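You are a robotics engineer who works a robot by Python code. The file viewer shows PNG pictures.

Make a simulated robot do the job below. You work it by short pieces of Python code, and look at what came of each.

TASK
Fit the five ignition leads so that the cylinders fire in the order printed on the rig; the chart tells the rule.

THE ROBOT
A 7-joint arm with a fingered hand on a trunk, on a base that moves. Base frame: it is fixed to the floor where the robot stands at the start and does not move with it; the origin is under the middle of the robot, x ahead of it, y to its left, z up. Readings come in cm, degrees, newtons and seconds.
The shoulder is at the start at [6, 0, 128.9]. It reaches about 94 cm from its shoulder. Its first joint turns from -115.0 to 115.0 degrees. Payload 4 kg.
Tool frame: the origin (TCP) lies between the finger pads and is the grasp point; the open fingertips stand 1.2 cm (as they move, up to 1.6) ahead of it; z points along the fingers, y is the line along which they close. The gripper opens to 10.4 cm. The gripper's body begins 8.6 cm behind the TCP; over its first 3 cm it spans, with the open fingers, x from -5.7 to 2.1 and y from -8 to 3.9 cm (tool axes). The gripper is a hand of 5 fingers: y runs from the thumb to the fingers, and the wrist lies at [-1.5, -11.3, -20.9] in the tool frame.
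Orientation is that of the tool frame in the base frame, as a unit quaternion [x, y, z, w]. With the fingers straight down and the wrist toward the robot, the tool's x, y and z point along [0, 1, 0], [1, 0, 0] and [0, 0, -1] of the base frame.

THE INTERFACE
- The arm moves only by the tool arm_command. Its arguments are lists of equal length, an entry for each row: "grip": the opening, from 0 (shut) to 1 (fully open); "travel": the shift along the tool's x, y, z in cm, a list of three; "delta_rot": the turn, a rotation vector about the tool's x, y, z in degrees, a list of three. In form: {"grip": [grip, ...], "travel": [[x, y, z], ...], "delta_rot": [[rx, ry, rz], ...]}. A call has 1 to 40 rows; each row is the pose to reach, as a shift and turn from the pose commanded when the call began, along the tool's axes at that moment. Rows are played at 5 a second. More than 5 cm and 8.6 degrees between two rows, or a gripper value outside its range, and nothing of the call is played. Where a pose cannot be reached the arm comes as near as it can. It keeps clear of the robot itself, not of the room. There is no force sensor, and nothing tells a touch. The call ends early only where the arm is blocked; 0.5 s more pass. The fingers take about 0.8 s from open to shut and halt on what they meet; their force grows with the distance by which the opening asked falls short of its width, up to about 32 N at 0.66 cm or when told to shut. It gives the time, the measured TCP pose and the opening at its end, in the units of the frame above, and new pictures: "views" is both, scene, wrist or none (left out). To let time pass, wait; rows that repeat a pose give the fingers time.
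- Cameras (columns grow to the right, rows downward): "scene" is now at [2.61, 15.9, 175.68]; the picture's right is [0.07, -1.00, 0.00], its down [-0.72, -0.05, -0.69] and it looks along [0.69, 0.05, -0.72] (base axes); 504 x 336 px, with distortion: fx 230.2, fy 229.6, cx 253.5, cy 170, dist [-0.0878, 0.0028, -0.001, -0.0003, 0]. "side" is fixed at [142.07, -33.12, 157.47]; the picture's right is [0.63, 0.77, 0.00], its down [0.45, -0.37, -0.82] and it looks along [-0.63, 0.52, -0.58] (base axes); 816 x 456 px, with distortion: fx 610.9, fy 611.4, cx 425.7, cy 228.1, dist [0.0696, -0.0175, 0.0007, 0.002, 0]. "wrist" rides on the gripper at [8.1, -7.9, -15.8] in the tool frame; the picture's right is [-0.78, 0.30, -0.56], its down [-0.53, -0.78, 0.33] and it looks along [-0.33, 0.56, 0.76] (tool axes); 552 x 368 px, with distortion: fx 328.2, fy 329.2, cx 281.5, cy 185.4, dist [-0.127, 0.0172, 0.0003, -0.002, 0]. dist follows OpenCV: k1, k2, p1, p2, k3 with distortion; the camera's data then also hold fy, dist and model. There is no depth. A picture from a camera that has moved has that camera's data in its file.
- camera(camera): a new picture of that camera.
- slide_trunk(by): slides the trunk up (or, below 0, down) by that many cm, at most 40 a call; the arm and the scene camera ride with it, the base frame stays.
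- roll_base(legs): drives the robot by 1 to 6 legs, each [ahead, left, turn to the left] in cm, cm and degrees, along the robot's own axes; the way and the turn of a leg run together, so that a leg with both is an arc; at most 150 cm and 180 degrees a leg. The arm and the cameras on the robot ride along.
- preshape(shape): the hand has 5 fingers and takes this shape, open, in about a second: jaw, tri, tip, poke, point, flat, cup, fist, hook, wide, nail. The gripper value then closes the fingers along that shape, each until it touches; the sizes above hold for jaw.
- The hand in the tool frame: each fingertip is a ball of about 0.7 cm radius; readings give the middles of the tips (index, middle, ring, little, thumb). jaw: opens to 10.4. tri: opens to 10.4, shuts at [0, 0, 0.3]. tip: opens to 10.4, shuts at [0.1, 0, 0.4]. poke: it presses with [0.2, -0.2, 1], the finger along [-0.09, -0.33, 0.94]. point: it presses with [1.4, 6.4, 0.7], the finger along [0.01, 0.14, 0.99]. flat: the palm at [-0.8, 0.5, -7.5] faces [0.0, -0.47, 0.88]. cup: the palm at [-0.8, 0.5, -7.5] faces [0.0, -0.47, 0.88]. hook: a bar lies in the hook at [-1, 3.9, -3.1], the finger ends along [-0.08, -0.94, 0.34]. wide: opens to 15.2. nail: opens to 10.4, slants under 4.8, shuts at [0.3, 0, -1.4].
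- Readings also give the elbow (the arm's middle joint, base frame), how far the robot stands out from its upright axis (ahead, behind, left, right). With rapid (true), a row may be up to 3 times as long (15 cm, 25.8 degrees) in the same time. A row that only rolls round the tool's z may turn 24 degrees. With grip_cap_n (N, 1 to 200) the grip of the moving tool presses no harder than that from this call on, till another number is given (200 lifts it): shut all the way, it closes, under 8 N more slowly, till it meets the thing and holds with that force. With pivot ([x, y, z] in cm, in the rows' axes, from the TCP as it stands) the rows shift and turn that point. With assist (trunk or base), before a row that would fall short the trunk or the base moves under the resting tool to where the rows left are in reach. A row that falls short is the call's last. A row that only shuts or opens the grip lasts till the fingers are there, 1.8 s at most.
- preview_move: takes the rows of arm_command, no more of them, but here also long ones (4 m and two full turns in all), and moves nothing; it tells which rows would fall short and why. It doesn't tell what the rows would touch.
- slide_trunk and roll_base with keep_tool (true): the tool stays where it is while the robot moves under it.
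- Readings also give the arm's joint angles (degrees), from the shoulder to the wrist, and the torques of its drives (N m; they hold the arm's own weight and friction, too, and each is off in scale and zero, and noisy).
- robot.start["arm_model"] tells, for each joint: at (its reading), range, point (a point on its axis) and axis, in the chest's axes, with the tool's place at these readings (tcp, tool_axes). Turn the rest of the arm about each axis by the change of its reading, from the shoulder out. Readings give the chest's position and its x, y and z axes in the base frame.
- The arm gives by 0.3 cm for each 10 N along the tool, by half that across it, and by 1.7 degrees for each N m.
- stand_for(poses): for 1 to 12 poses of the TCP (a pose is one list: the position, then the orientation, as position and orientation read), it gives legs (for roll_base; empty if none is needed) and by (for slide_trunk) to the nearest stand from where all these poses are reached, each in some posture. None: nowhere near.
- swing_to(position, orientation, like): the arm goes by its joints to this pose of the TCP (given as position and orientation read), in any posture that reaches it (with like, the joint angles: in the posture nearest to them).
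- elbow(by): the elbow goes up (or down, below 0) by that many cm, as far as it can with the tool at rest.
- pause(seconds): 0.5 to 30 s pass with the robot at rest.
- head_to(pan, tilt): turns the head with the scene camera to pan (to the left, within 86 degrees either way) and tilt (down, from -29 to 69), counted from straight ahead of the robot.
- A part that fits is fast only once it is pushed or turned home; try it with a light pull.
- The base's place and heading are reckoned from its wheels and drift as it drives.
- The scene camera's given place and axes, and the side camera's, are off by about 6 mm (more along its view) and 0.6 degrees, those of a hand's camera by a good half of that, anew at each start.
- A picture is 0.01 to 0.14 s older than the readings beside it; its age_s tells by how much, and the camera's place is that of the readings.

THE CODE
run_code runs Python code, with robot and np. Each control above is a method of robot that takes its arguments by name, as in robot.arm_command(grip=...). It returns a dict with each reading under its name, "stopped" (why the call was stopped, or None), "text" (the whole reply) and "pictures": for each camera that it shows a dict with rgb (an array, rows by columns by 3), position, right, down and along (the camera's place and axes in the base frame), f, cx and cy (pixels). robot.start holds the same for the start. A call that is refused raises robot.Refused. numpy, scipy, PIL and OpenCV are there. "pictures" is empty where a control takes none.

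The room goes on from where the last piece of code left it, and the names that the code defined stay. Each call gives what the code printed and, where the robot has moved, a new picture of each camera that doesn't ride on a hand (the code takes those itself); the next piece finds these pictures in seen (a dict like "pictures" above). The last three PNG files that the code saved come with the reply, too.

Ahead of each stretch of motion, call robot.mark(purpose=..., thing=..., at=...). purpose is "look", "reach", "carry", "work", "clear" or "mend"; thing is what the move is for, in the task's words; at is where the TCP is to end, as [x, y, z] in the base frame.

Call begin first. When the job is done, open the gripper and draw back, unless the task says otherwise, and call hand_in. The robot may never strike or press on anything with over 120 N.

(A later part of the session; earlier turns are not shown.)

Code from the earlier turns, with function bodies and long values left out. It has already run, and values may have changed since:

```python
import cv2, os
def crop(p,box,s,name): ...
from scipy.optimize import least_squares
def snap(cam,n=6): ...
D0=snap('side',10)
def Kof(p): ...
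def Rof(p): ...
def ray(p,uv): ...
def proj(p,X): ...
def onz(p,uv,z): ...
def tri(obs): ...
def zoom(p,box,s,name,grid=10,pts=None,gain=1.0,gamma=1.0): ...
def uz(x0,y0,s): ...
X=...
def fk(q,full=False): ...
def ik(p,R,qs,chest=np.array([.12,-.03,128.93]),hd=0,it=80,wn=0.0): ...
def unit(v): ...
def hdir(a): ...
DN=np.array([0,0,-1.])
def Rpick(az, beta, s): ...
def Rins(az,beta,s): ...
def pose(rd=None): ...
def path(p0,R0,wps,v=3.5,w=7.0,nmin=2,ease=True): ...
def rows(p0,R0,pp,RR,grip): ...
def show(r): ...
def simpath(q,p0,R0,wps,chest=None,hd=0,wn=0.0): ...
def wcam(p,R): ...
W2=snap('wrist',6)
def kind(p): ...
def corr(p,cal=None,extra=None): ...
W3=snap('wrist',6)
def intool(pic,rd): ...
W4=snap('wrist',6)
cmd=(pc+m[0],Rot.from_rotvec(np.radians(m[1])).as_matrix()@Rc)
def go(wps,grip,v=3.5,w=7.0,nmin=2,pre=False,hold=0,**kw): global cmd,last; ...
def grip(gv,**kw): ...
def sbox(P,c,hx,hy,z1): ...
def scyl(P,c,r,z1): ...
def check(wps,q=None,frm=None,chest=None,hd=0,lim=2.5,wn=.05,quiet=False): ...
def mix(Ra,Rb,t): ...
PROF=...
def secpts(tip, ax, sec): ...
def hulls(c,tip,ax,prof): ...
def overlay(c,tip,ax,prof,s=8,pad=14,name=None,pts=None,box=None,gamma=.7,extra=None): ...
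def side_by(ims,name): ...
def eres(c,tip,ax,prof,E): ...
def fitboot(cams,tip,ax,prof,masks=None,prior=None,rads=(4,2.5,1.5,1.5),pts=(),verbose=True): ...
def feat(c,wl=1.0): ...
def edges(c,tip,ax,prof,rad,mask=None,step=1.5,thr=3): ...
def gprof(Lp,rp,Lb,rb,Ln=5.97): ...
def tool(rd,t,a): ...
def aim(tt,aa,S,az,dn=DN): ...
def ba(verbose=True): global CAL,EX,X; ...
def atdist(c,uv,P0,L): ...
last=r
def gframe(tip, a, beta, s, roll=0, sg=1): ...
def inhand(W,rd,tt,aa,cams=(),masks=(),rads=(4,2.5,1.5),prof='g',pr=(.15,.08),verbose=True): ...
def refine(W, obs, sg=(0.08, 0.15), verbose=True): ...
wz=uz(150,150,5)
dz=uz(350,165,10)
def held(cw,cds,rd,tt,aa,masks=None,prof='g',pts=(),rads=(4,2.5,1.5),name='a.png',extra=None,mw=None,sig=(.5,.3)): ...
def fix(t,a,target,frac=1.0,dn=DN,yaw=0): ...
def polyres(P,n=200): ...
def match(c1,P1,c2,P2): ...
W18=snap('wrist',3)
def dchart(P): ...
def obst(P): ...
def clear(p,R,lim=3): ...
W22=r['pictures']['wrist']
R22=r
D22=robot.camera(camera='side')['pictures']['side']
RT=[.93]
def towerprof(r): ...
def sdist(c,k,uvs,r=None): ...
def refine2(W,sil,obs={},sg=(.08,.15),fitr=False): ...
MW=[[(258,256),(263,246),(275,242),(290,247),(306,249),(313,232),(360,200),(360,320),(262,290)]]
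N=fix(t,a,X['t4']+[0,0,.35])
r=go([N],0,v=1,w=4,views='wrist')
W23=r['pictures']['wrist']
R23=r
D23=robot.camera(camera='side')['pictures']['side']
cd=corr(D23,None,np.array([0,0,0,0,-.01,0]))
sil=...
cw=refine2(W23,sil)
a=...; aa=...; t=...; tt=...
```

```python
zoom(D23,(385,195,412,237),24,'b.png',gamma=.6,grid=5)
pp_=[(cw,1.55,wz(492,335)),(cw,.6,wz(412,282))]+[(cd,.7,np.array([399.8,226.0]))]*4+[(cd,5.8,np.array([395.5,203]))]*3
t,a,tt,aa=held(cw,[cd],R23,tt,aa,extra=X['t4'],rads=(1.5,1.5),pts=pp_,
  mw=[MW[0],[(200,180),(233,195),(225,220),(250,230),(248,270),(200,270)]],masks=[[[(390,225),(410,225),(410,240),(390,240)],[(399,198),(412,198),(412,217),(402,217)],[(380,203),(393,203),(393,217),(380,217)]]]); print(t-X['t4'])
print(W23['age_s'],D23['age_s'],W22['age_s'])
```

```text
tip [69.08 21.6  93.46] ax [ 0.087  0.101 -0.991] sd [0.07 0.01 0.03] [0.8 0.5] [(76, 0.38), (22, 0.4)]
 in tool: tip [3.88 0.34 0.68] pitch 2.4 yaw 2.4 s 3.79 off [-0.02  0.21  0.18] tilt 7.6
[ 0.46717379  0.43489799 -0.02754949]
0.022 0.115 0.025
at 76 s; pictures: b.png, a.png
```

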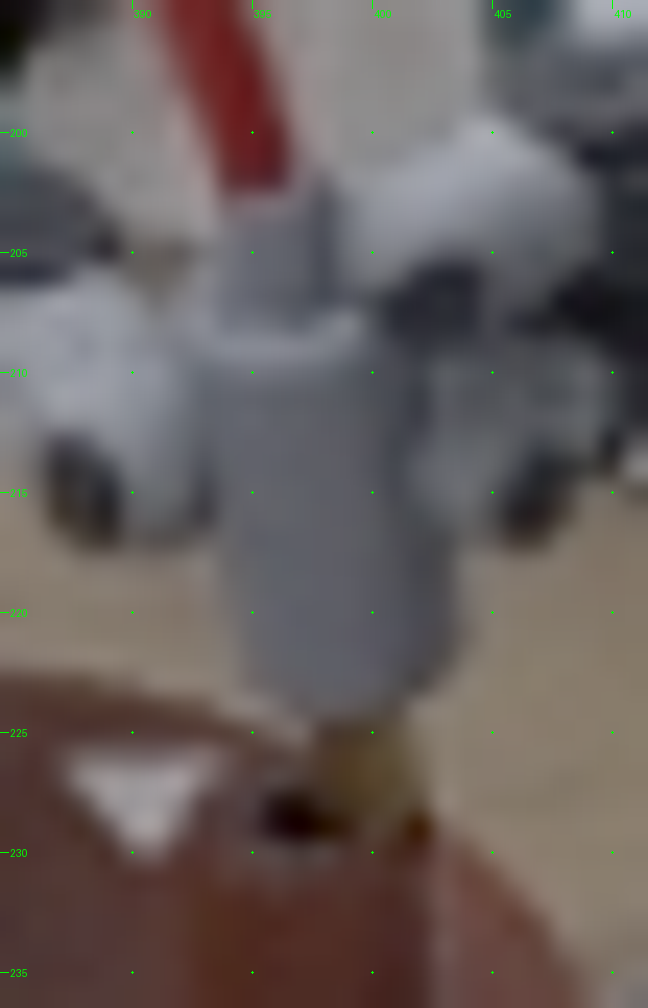

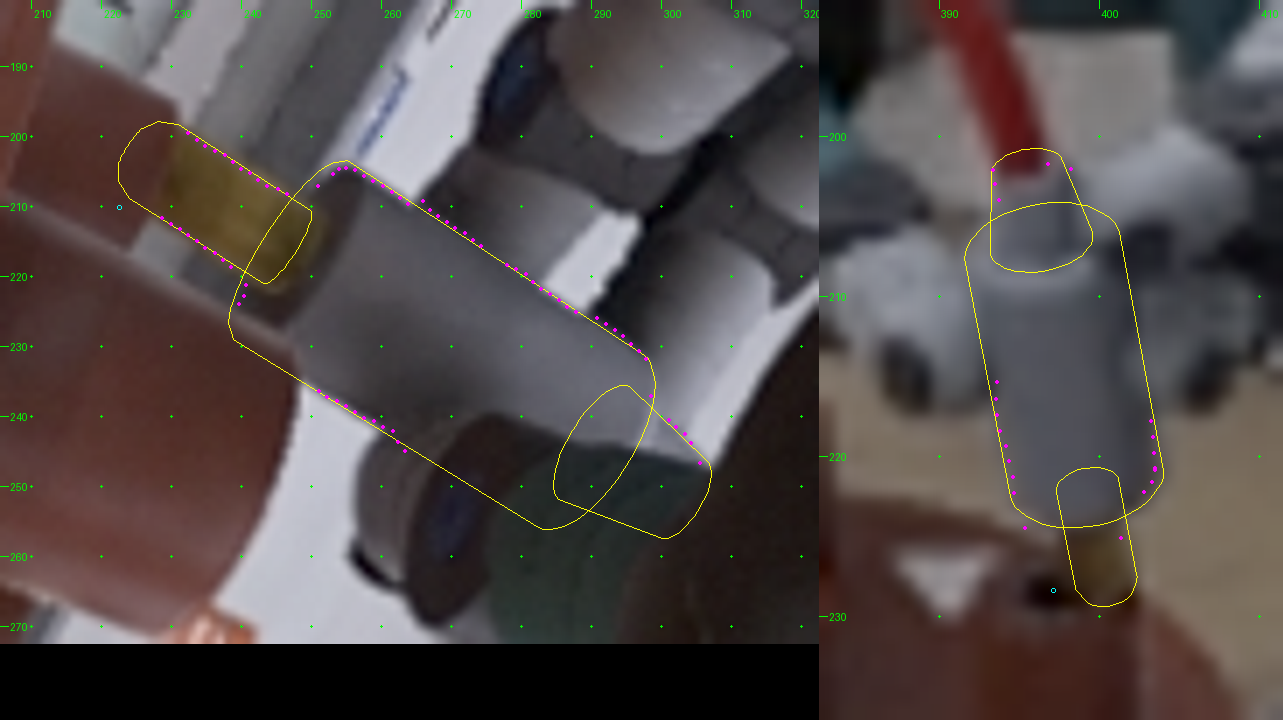

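```python
N1=fix(t,a,X['t4']+[.15,.15,.3],frac=.3); N2=fix(t,a,X['t4']+[0,0,.2],frac=.4); N3=fix(t,a,X['t4']+[0,0,-.45],frac=.4)
r=go([N1,N2,N3],0,v=.3,w=3,views='wrist'); W24=r['pictures']['wrist']; R24=r; D24=robot.camera(camera='side')['pictures']['side']; print(r['fingertips'])
side_by([zoom(W24,(170,150,350,320),5,None,gamma=.7),zoom(D24,(365,175,425,245),13,None,gamma=.6)],'b.png')
```

```text
t 81.4 pos [67.98, 21.03, 96.89] w 0.01 stopped None 
 q [-67.2, 102.4, -50.3, 80.5, 61.3, -47.0, -60.0] tq [2.51, -14.06, -7.12, 1.42, 0.53, -0.87, 0.03] 
 tips [1.48, 0.71, 0.55] [-0.45, -1.07, 0.25] elbow [18.81, 31.61, 121.23] chest [0.18, 0.41, 129.07]
 err [-0.06  0.03 -0.05] [-0.04 -0.18  0.15]
[[1.48, 0.71, 0.55], [-0.54, 0.85, 0.39], [-2.46, -0.41, -6.59], [-3.71, -0.53, -7.02], [-0.45, -1.07, 0.25]]
at 81 s; pictures: scene, side, b.png
```

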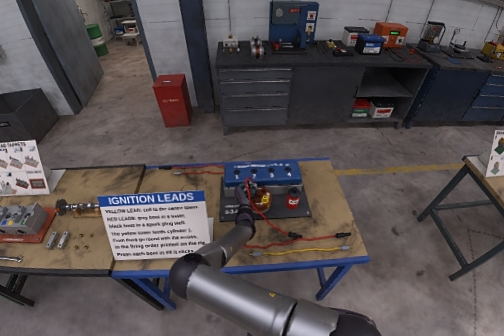

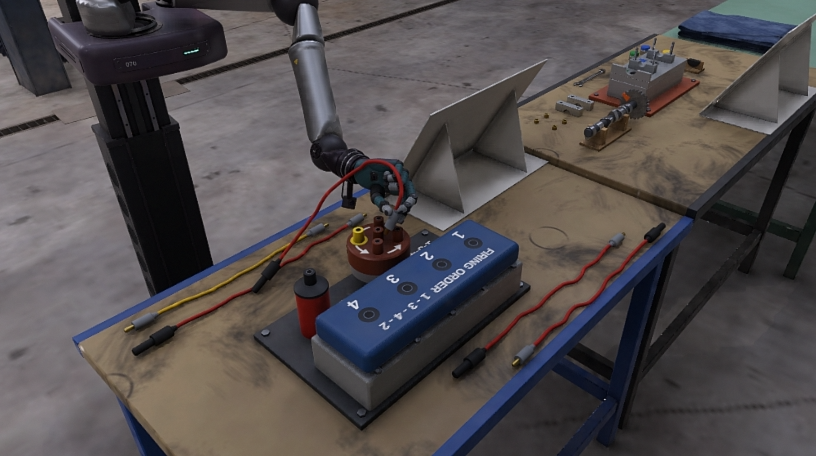

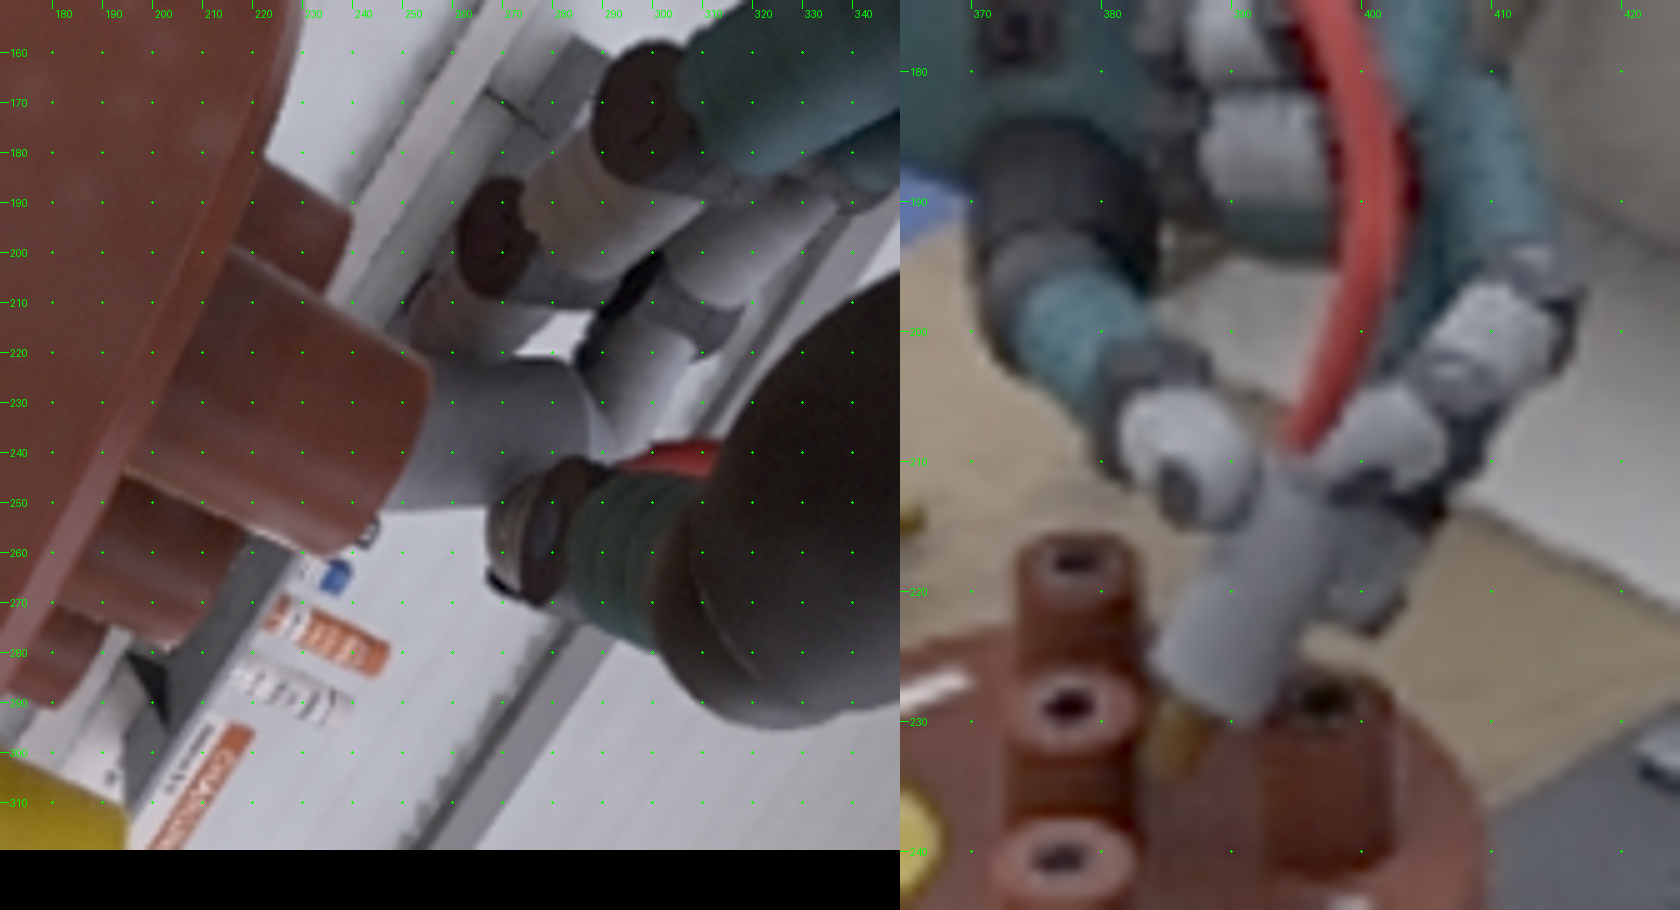

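```python
side_by([zoom(seen['scene'],(230,170,350,265),7,None,gamma=.7),zoom(seen['side'],(230,140,430,310),4,None,gamma=.7)],'a.png')
RP=Rpick(98,3,1); R0_=cmd[1]
wps=[(cmd[0]+[-1.5,.5,4],R0_),(np.array([58,24.5,100]),mix(R0_,RP,.45)),(np.array([53.5,25.5,90]),mix(R0_,RP,.9)),(np.array([53,25.5,82.2]),RP)]
check(wps,lim=4)
```

```text
19 rows q [-26.  77.   5.  91.  30. -27. -13.] err 0.0 margin 43 elbow [ 37.  15. 137.] {'table': (1.0, 'mtip', 18), 'cap': (3.3, 'lpip', 18), 'plate': (3.3, 'mdip2', 18), 't2': (3.5, 'tmid', 0), 't4': (3.3, 'itip', 0), 'tC': (3.9, 'tip1', 0)}
at 81 s; pictures: a.png
```

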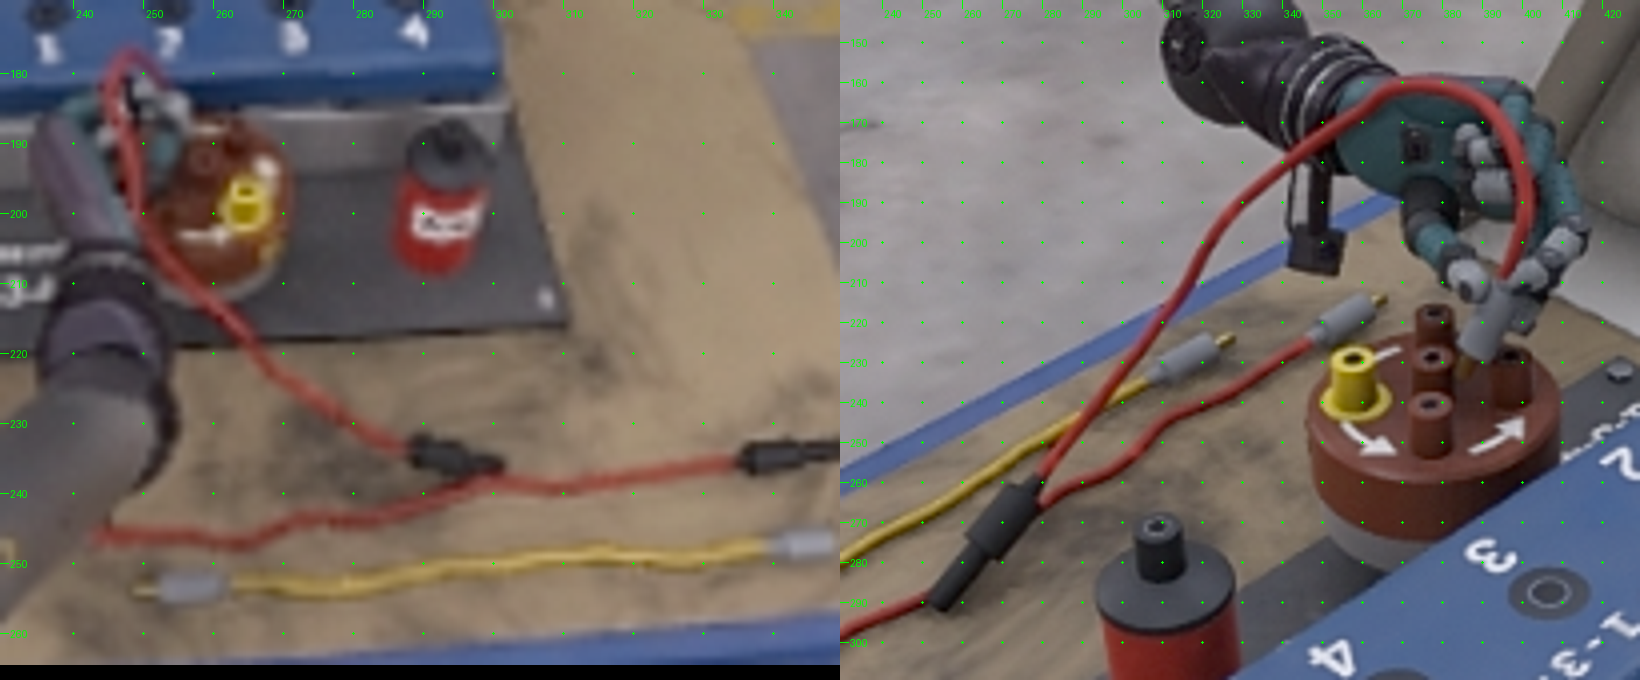

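```python
robot.mark(purpose='mend',thing='first red lead: lay it down, the boot has slid in the grip',at=[53,25.5,82.2])
r=go(wps,0,v=3.2,w=7,grip_cap_n=10,views='wrist'); W25=r['pictures']['wrist']; D25=robot.camera(camera='side')['pictures']['side']; print(r['fingertips'])
zoom(W25,(0,0,552,368),2.4,'a.png',grid=20,gamma=.7)
zoom(D25,(120,150,460,400),4,'b.png',grid=10,gamma=.7)
```

```text
t 86.4 pos [53.03, 25.4, 82.2] w 0.01 stopped None 
 q [-30.2, 76.5, 0.2, 90.8, 26.7, -25.5, -5.1] tq [0.68, -14.54, -0.25, -1.73, -0.01, -0.41, 0.0] 
 tips [0.97, 0.92, 0.59] [-0.45, -1.27, 0.33] elbow [35.11, 17.14, 137.05] chest [0.21, 0.23, 129.05]
 err [ 0.03 -0.1   0.  ] [-0.23 -0.07  0.27]
[[0.97, 0.92, 0.59], [-0.96, 0.67, 0.42], [-2.46, -0.41, -6.59], [-3.71, -0.53, -7.02], [-0.45, -1.27, 0.33]]
at 86 s; pictures: scene, side, a.png, b.png
```

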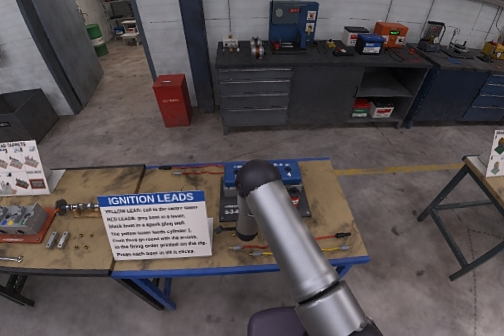

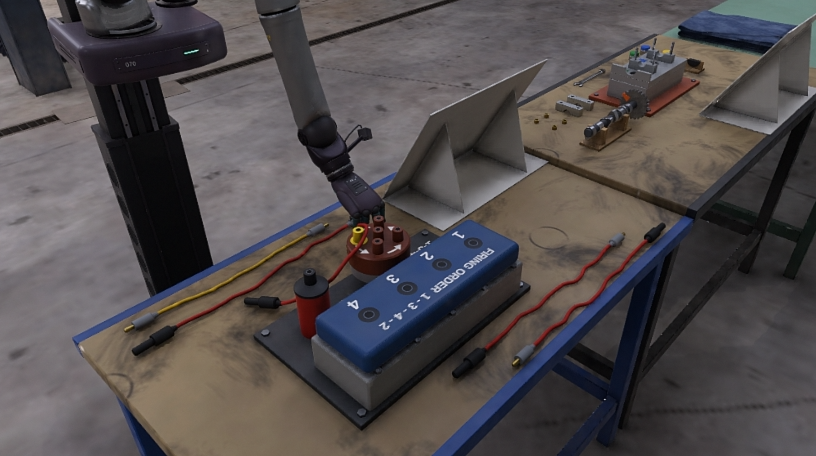

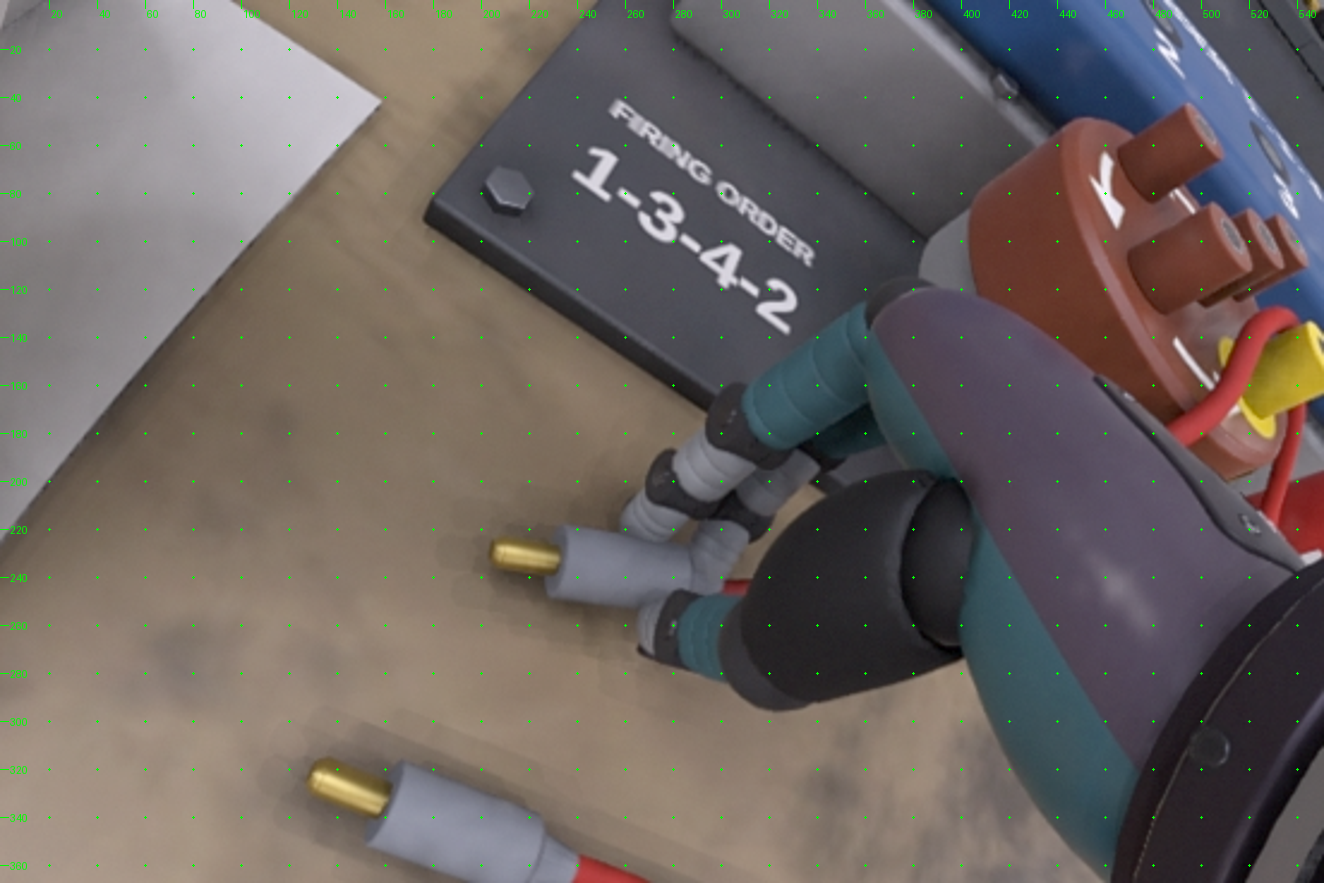

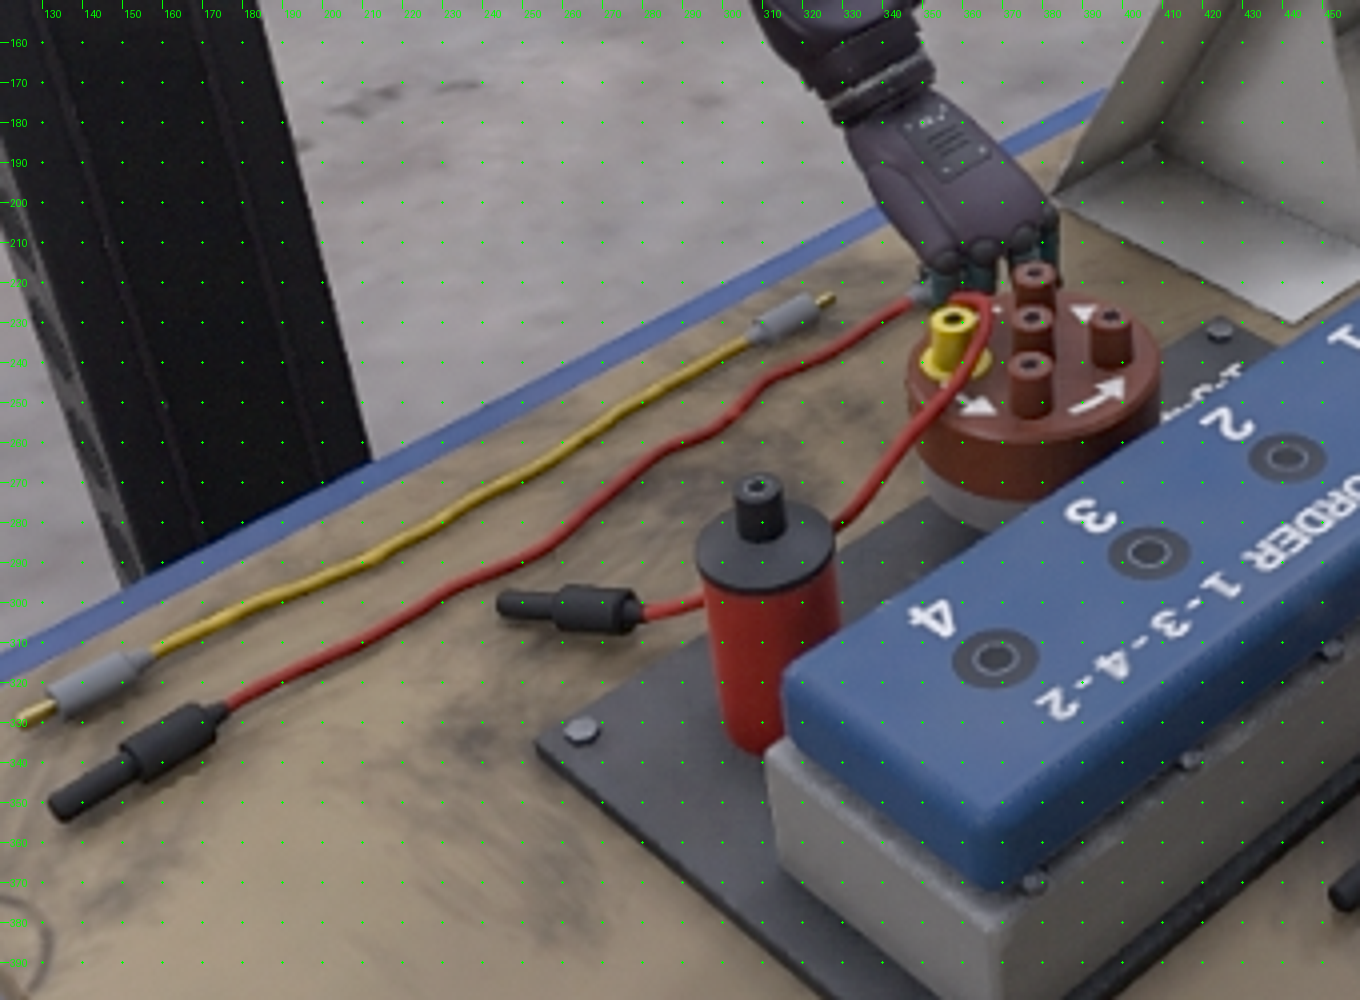

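```python
r=go([(cmd[0]+[0,.3,-.5],cmd[1])],[.1,.2,.3,.42],nmin=4,v=1)
W26=snap('wrist',3); D26=snap('side',3); R26=last
zoom(W26,(0,0,552,368),2.4,'a.png',grid=20,gamma=.7)
zoom(D26,(220,170,460,350),5,'b.png',grid=10,gamma=.7)
```

```text
t 87.7 pos [52.86, 25.68, 81.76] w 4.39 stopped None 
 q [-30.6, 77.2, 0.2, 90.1, 27.1, -25.5, -5.1] tq [0.92, -15.17, -0.07, -1.46, -0.09, -0.56, 0.02] 
 tips [0.94, 2.96, 0.36] [-0.06, -2.92, 0.33] elbow [35.1, 17.39, 136.92] chest [0.21, 0.23, 129.05]
 err [-0.14 -0.12  0.06] [-0.16  0.02  0.28]
at 88 s; pictures: scene, side, a.png, b.png
```

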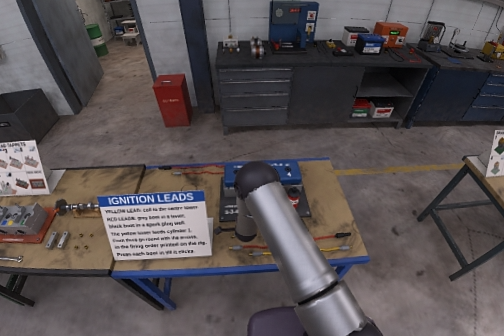

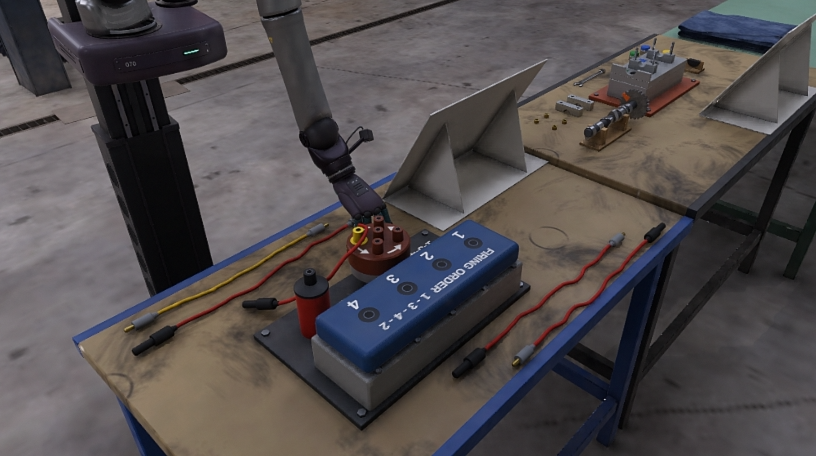

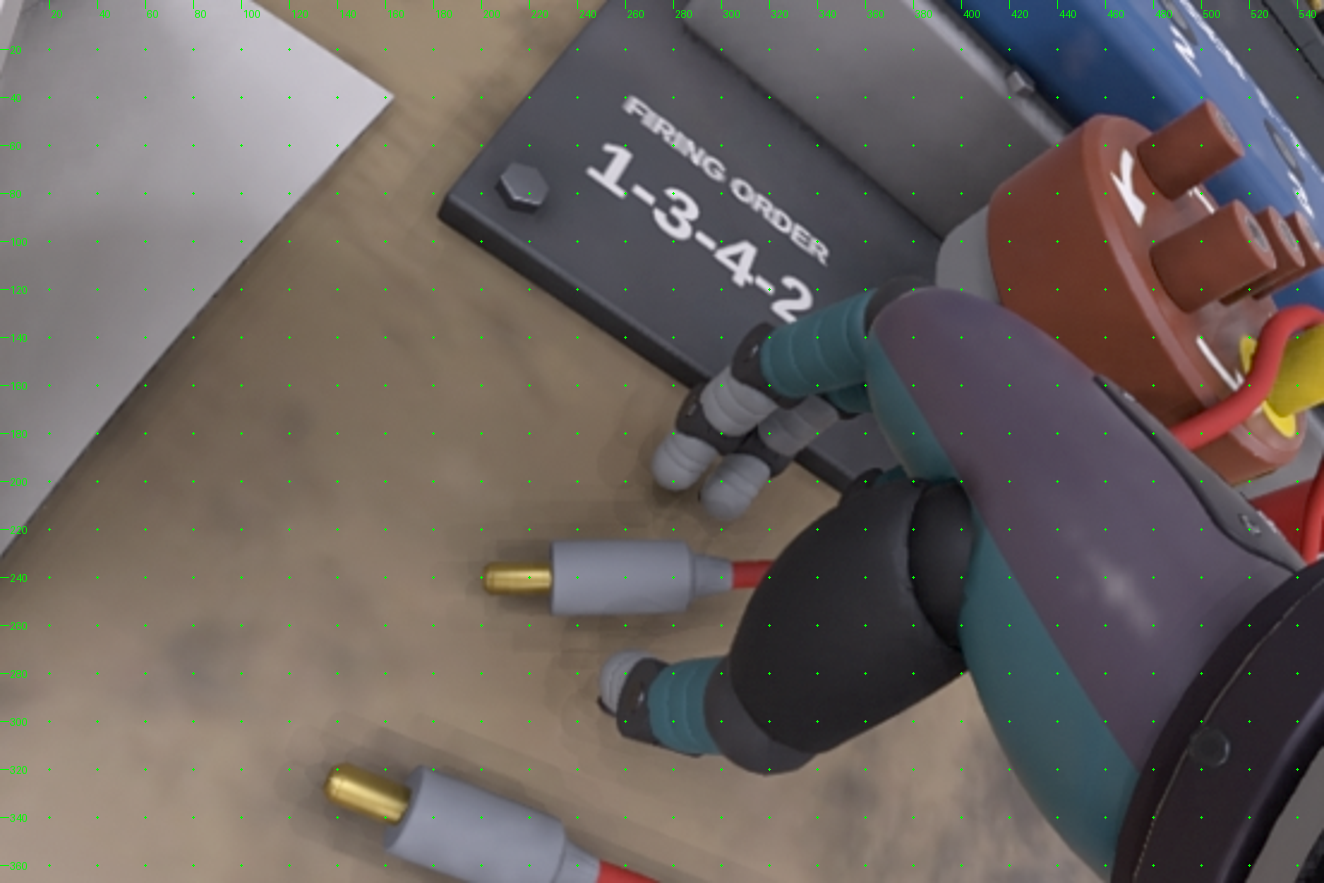

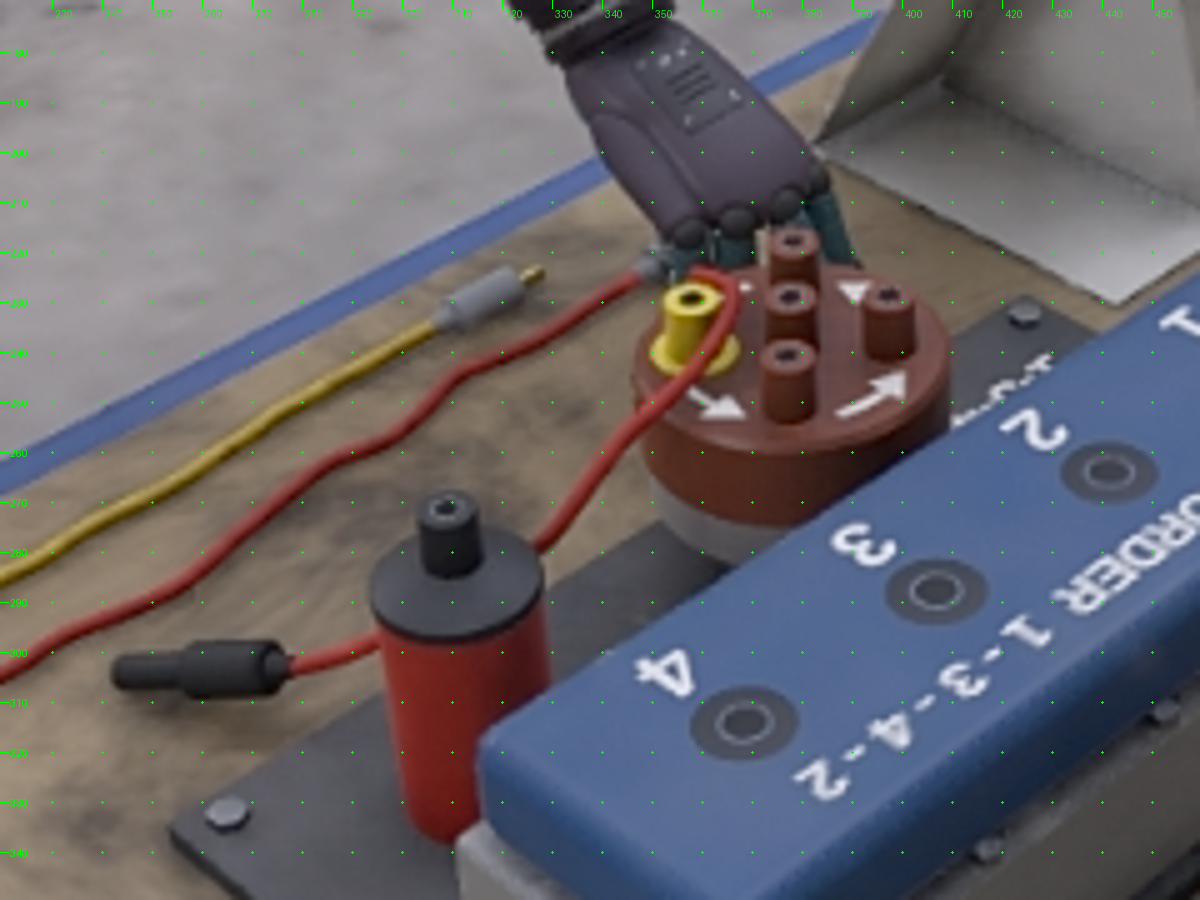

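```python
c2=[corr(W) for W in (W2,W3,W4,W18,W25,W26,D0)]
bot=[[(0,364),(552,364),(552,420),(0,420)]]
x=np.r_[X['Bgtip'],100.6,1.55,.36,4.85,.87,np.zeros(18)]
def sh(c,x,i):
    if i>=6: return c
    q=dict(c); q['position']=c['position']+x[8+3*i:11+3*i]; return q
for rad in (4,2,1.5,1.5):
    Es=[edges(sh(c,x,i),x[:3],hdir(x[3]),gprof(*x[4:8],5.85),rad*(1 if i<6 else .6),bot) for i,c in enumerate(c2)]
    s=least_squares(lambda x:np.concatenate([eres(sh(c,x,i),x[:3],hdir(x[3]),gprof(*x[4:8],5.85),E)/.8 for i,(c,E) in enumerate(zip(c2,Es)) if E]+[x[8:]/.07]),x,loss='soft_l1',f_scale=1); x=s.x
print(x[:8].round(3),x[8:].round(2),[len(E) for E in Es],np.sqrt(np.diag(np.linalg.inv(s.jac.T@s.jac)))[:8].round(3))
side_by([overlay(sh(c,x,i),x[:3],hdir(x[3]),gprof(*x[4:8],5.85),s=4,pts=[e[1] for e in E],pad=5) for i,(c,E) in enumerate(zip(c2,Es)) if i in(0,3,4,5)],'a.png')
zoom(W26,(195,215,320,265),12,'b.png',gamma=.7,grid=5)
```

```text
[ 45.055  29.68   81.084 100.3     1.557   0.371   4.803   0.876] [ 0.09  0.05  0.03  0.01 -0.03  0.01 -0.01  0.    0.07 -0.08  0.04 -0.08
 -0.02 -0.03 -0.03 -0.   -0.14 -0.01] [69, 75, 115, 100, 141, 137, 29] [0.032 0.036 0.05  0.088 0.011 0.004 0.022 0.004]
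at 88 s; pictures: a.png, b.png
```

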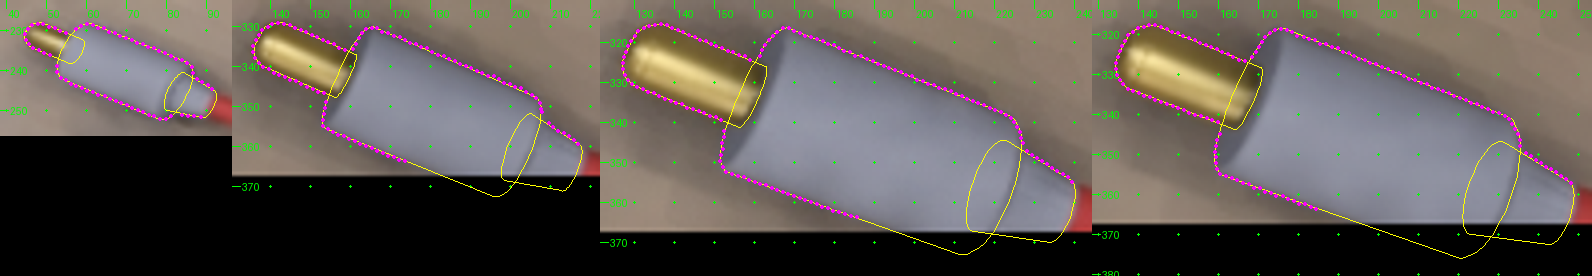

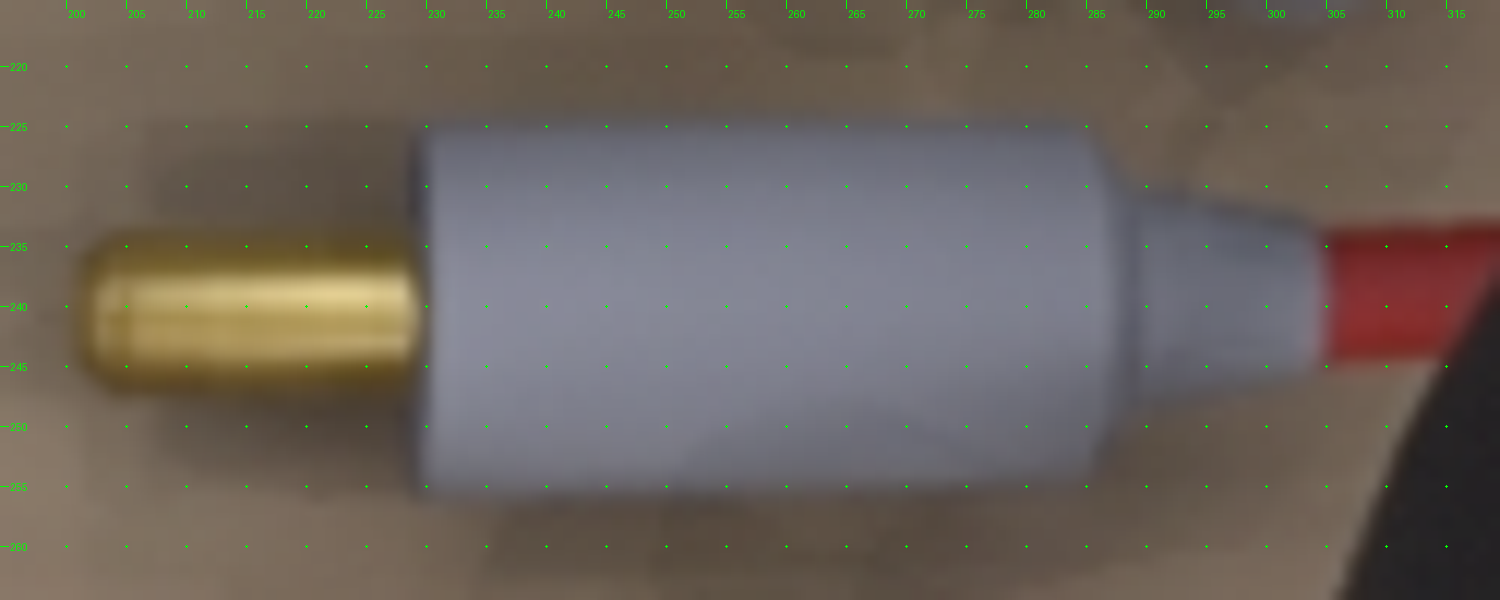

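```python
ZT=80.22
PROF['g']=[[(0,.2),(.08,.3),(.25,.37),(1.55,.37)],[(1.55,.84),(1.6,.875),(4.72,.875),(4.8,.8)],[(4.8,.57),(5.83,.4)]]
cw=corr(W26)
t0=onz(cw,np.array([201.3,240.7]),80.9); n0=onz(cw,np.array([305,239]),81.6)
def ontable(t,a,prof='g'):
    P_=np.vstack([secpts(t,a,s_) for s_ in PROF[prof][:2]]); return [(P_[:,2].min()+.02-ZT)/.1]
t,a,E=fitboot([cw],t0,t0-n0,PROF['g'],rads=(3,2,1.5),prior=ontable); print(ontable(t,a))
t2_,a2_,_=fitboot([cw],t,a,PROF['g'],rads=(1.5,)); 
overlay(cw,t,a,PROF['g'],s=10,pts=E[0],name='a.png'); tA,aA=t,a
print(np.degrees(np.arctan2(a[1],a[0])),np.degrees(np.arcsin(a[2])))
for b in (0,3,6):
    G=gframe(tA,aA,b,3.15,roll=0); print(b,G[0].round(2),clear(*G,lim=3))
```

```text
tip [50.43 29.41 80.42] ax [-0.493  0.784 -0.377] sd [0.04 0.02 0.09] [1.1 1.1] [(153, 0.17)]
[np.float64(-0.30120921988114446)]
tip [50.44 29.41 80.4 ] ax [-0.493  0.786 -0.373] sd [0.04 0.02 0.1 ] [1.2 1.2] [(154, 0.17)]
122.19300903252537 -22.156240163083282
0 [51.94 27.01 81.81] {'table': (0.4, 'itip')}
3 [51.94 27.   81.81] {'table': (0.5, 'itip')}
6 [51.95 26.99 81.82] {'table': (0.5, 'itip')}
at 88 s; pictures: a.png
```

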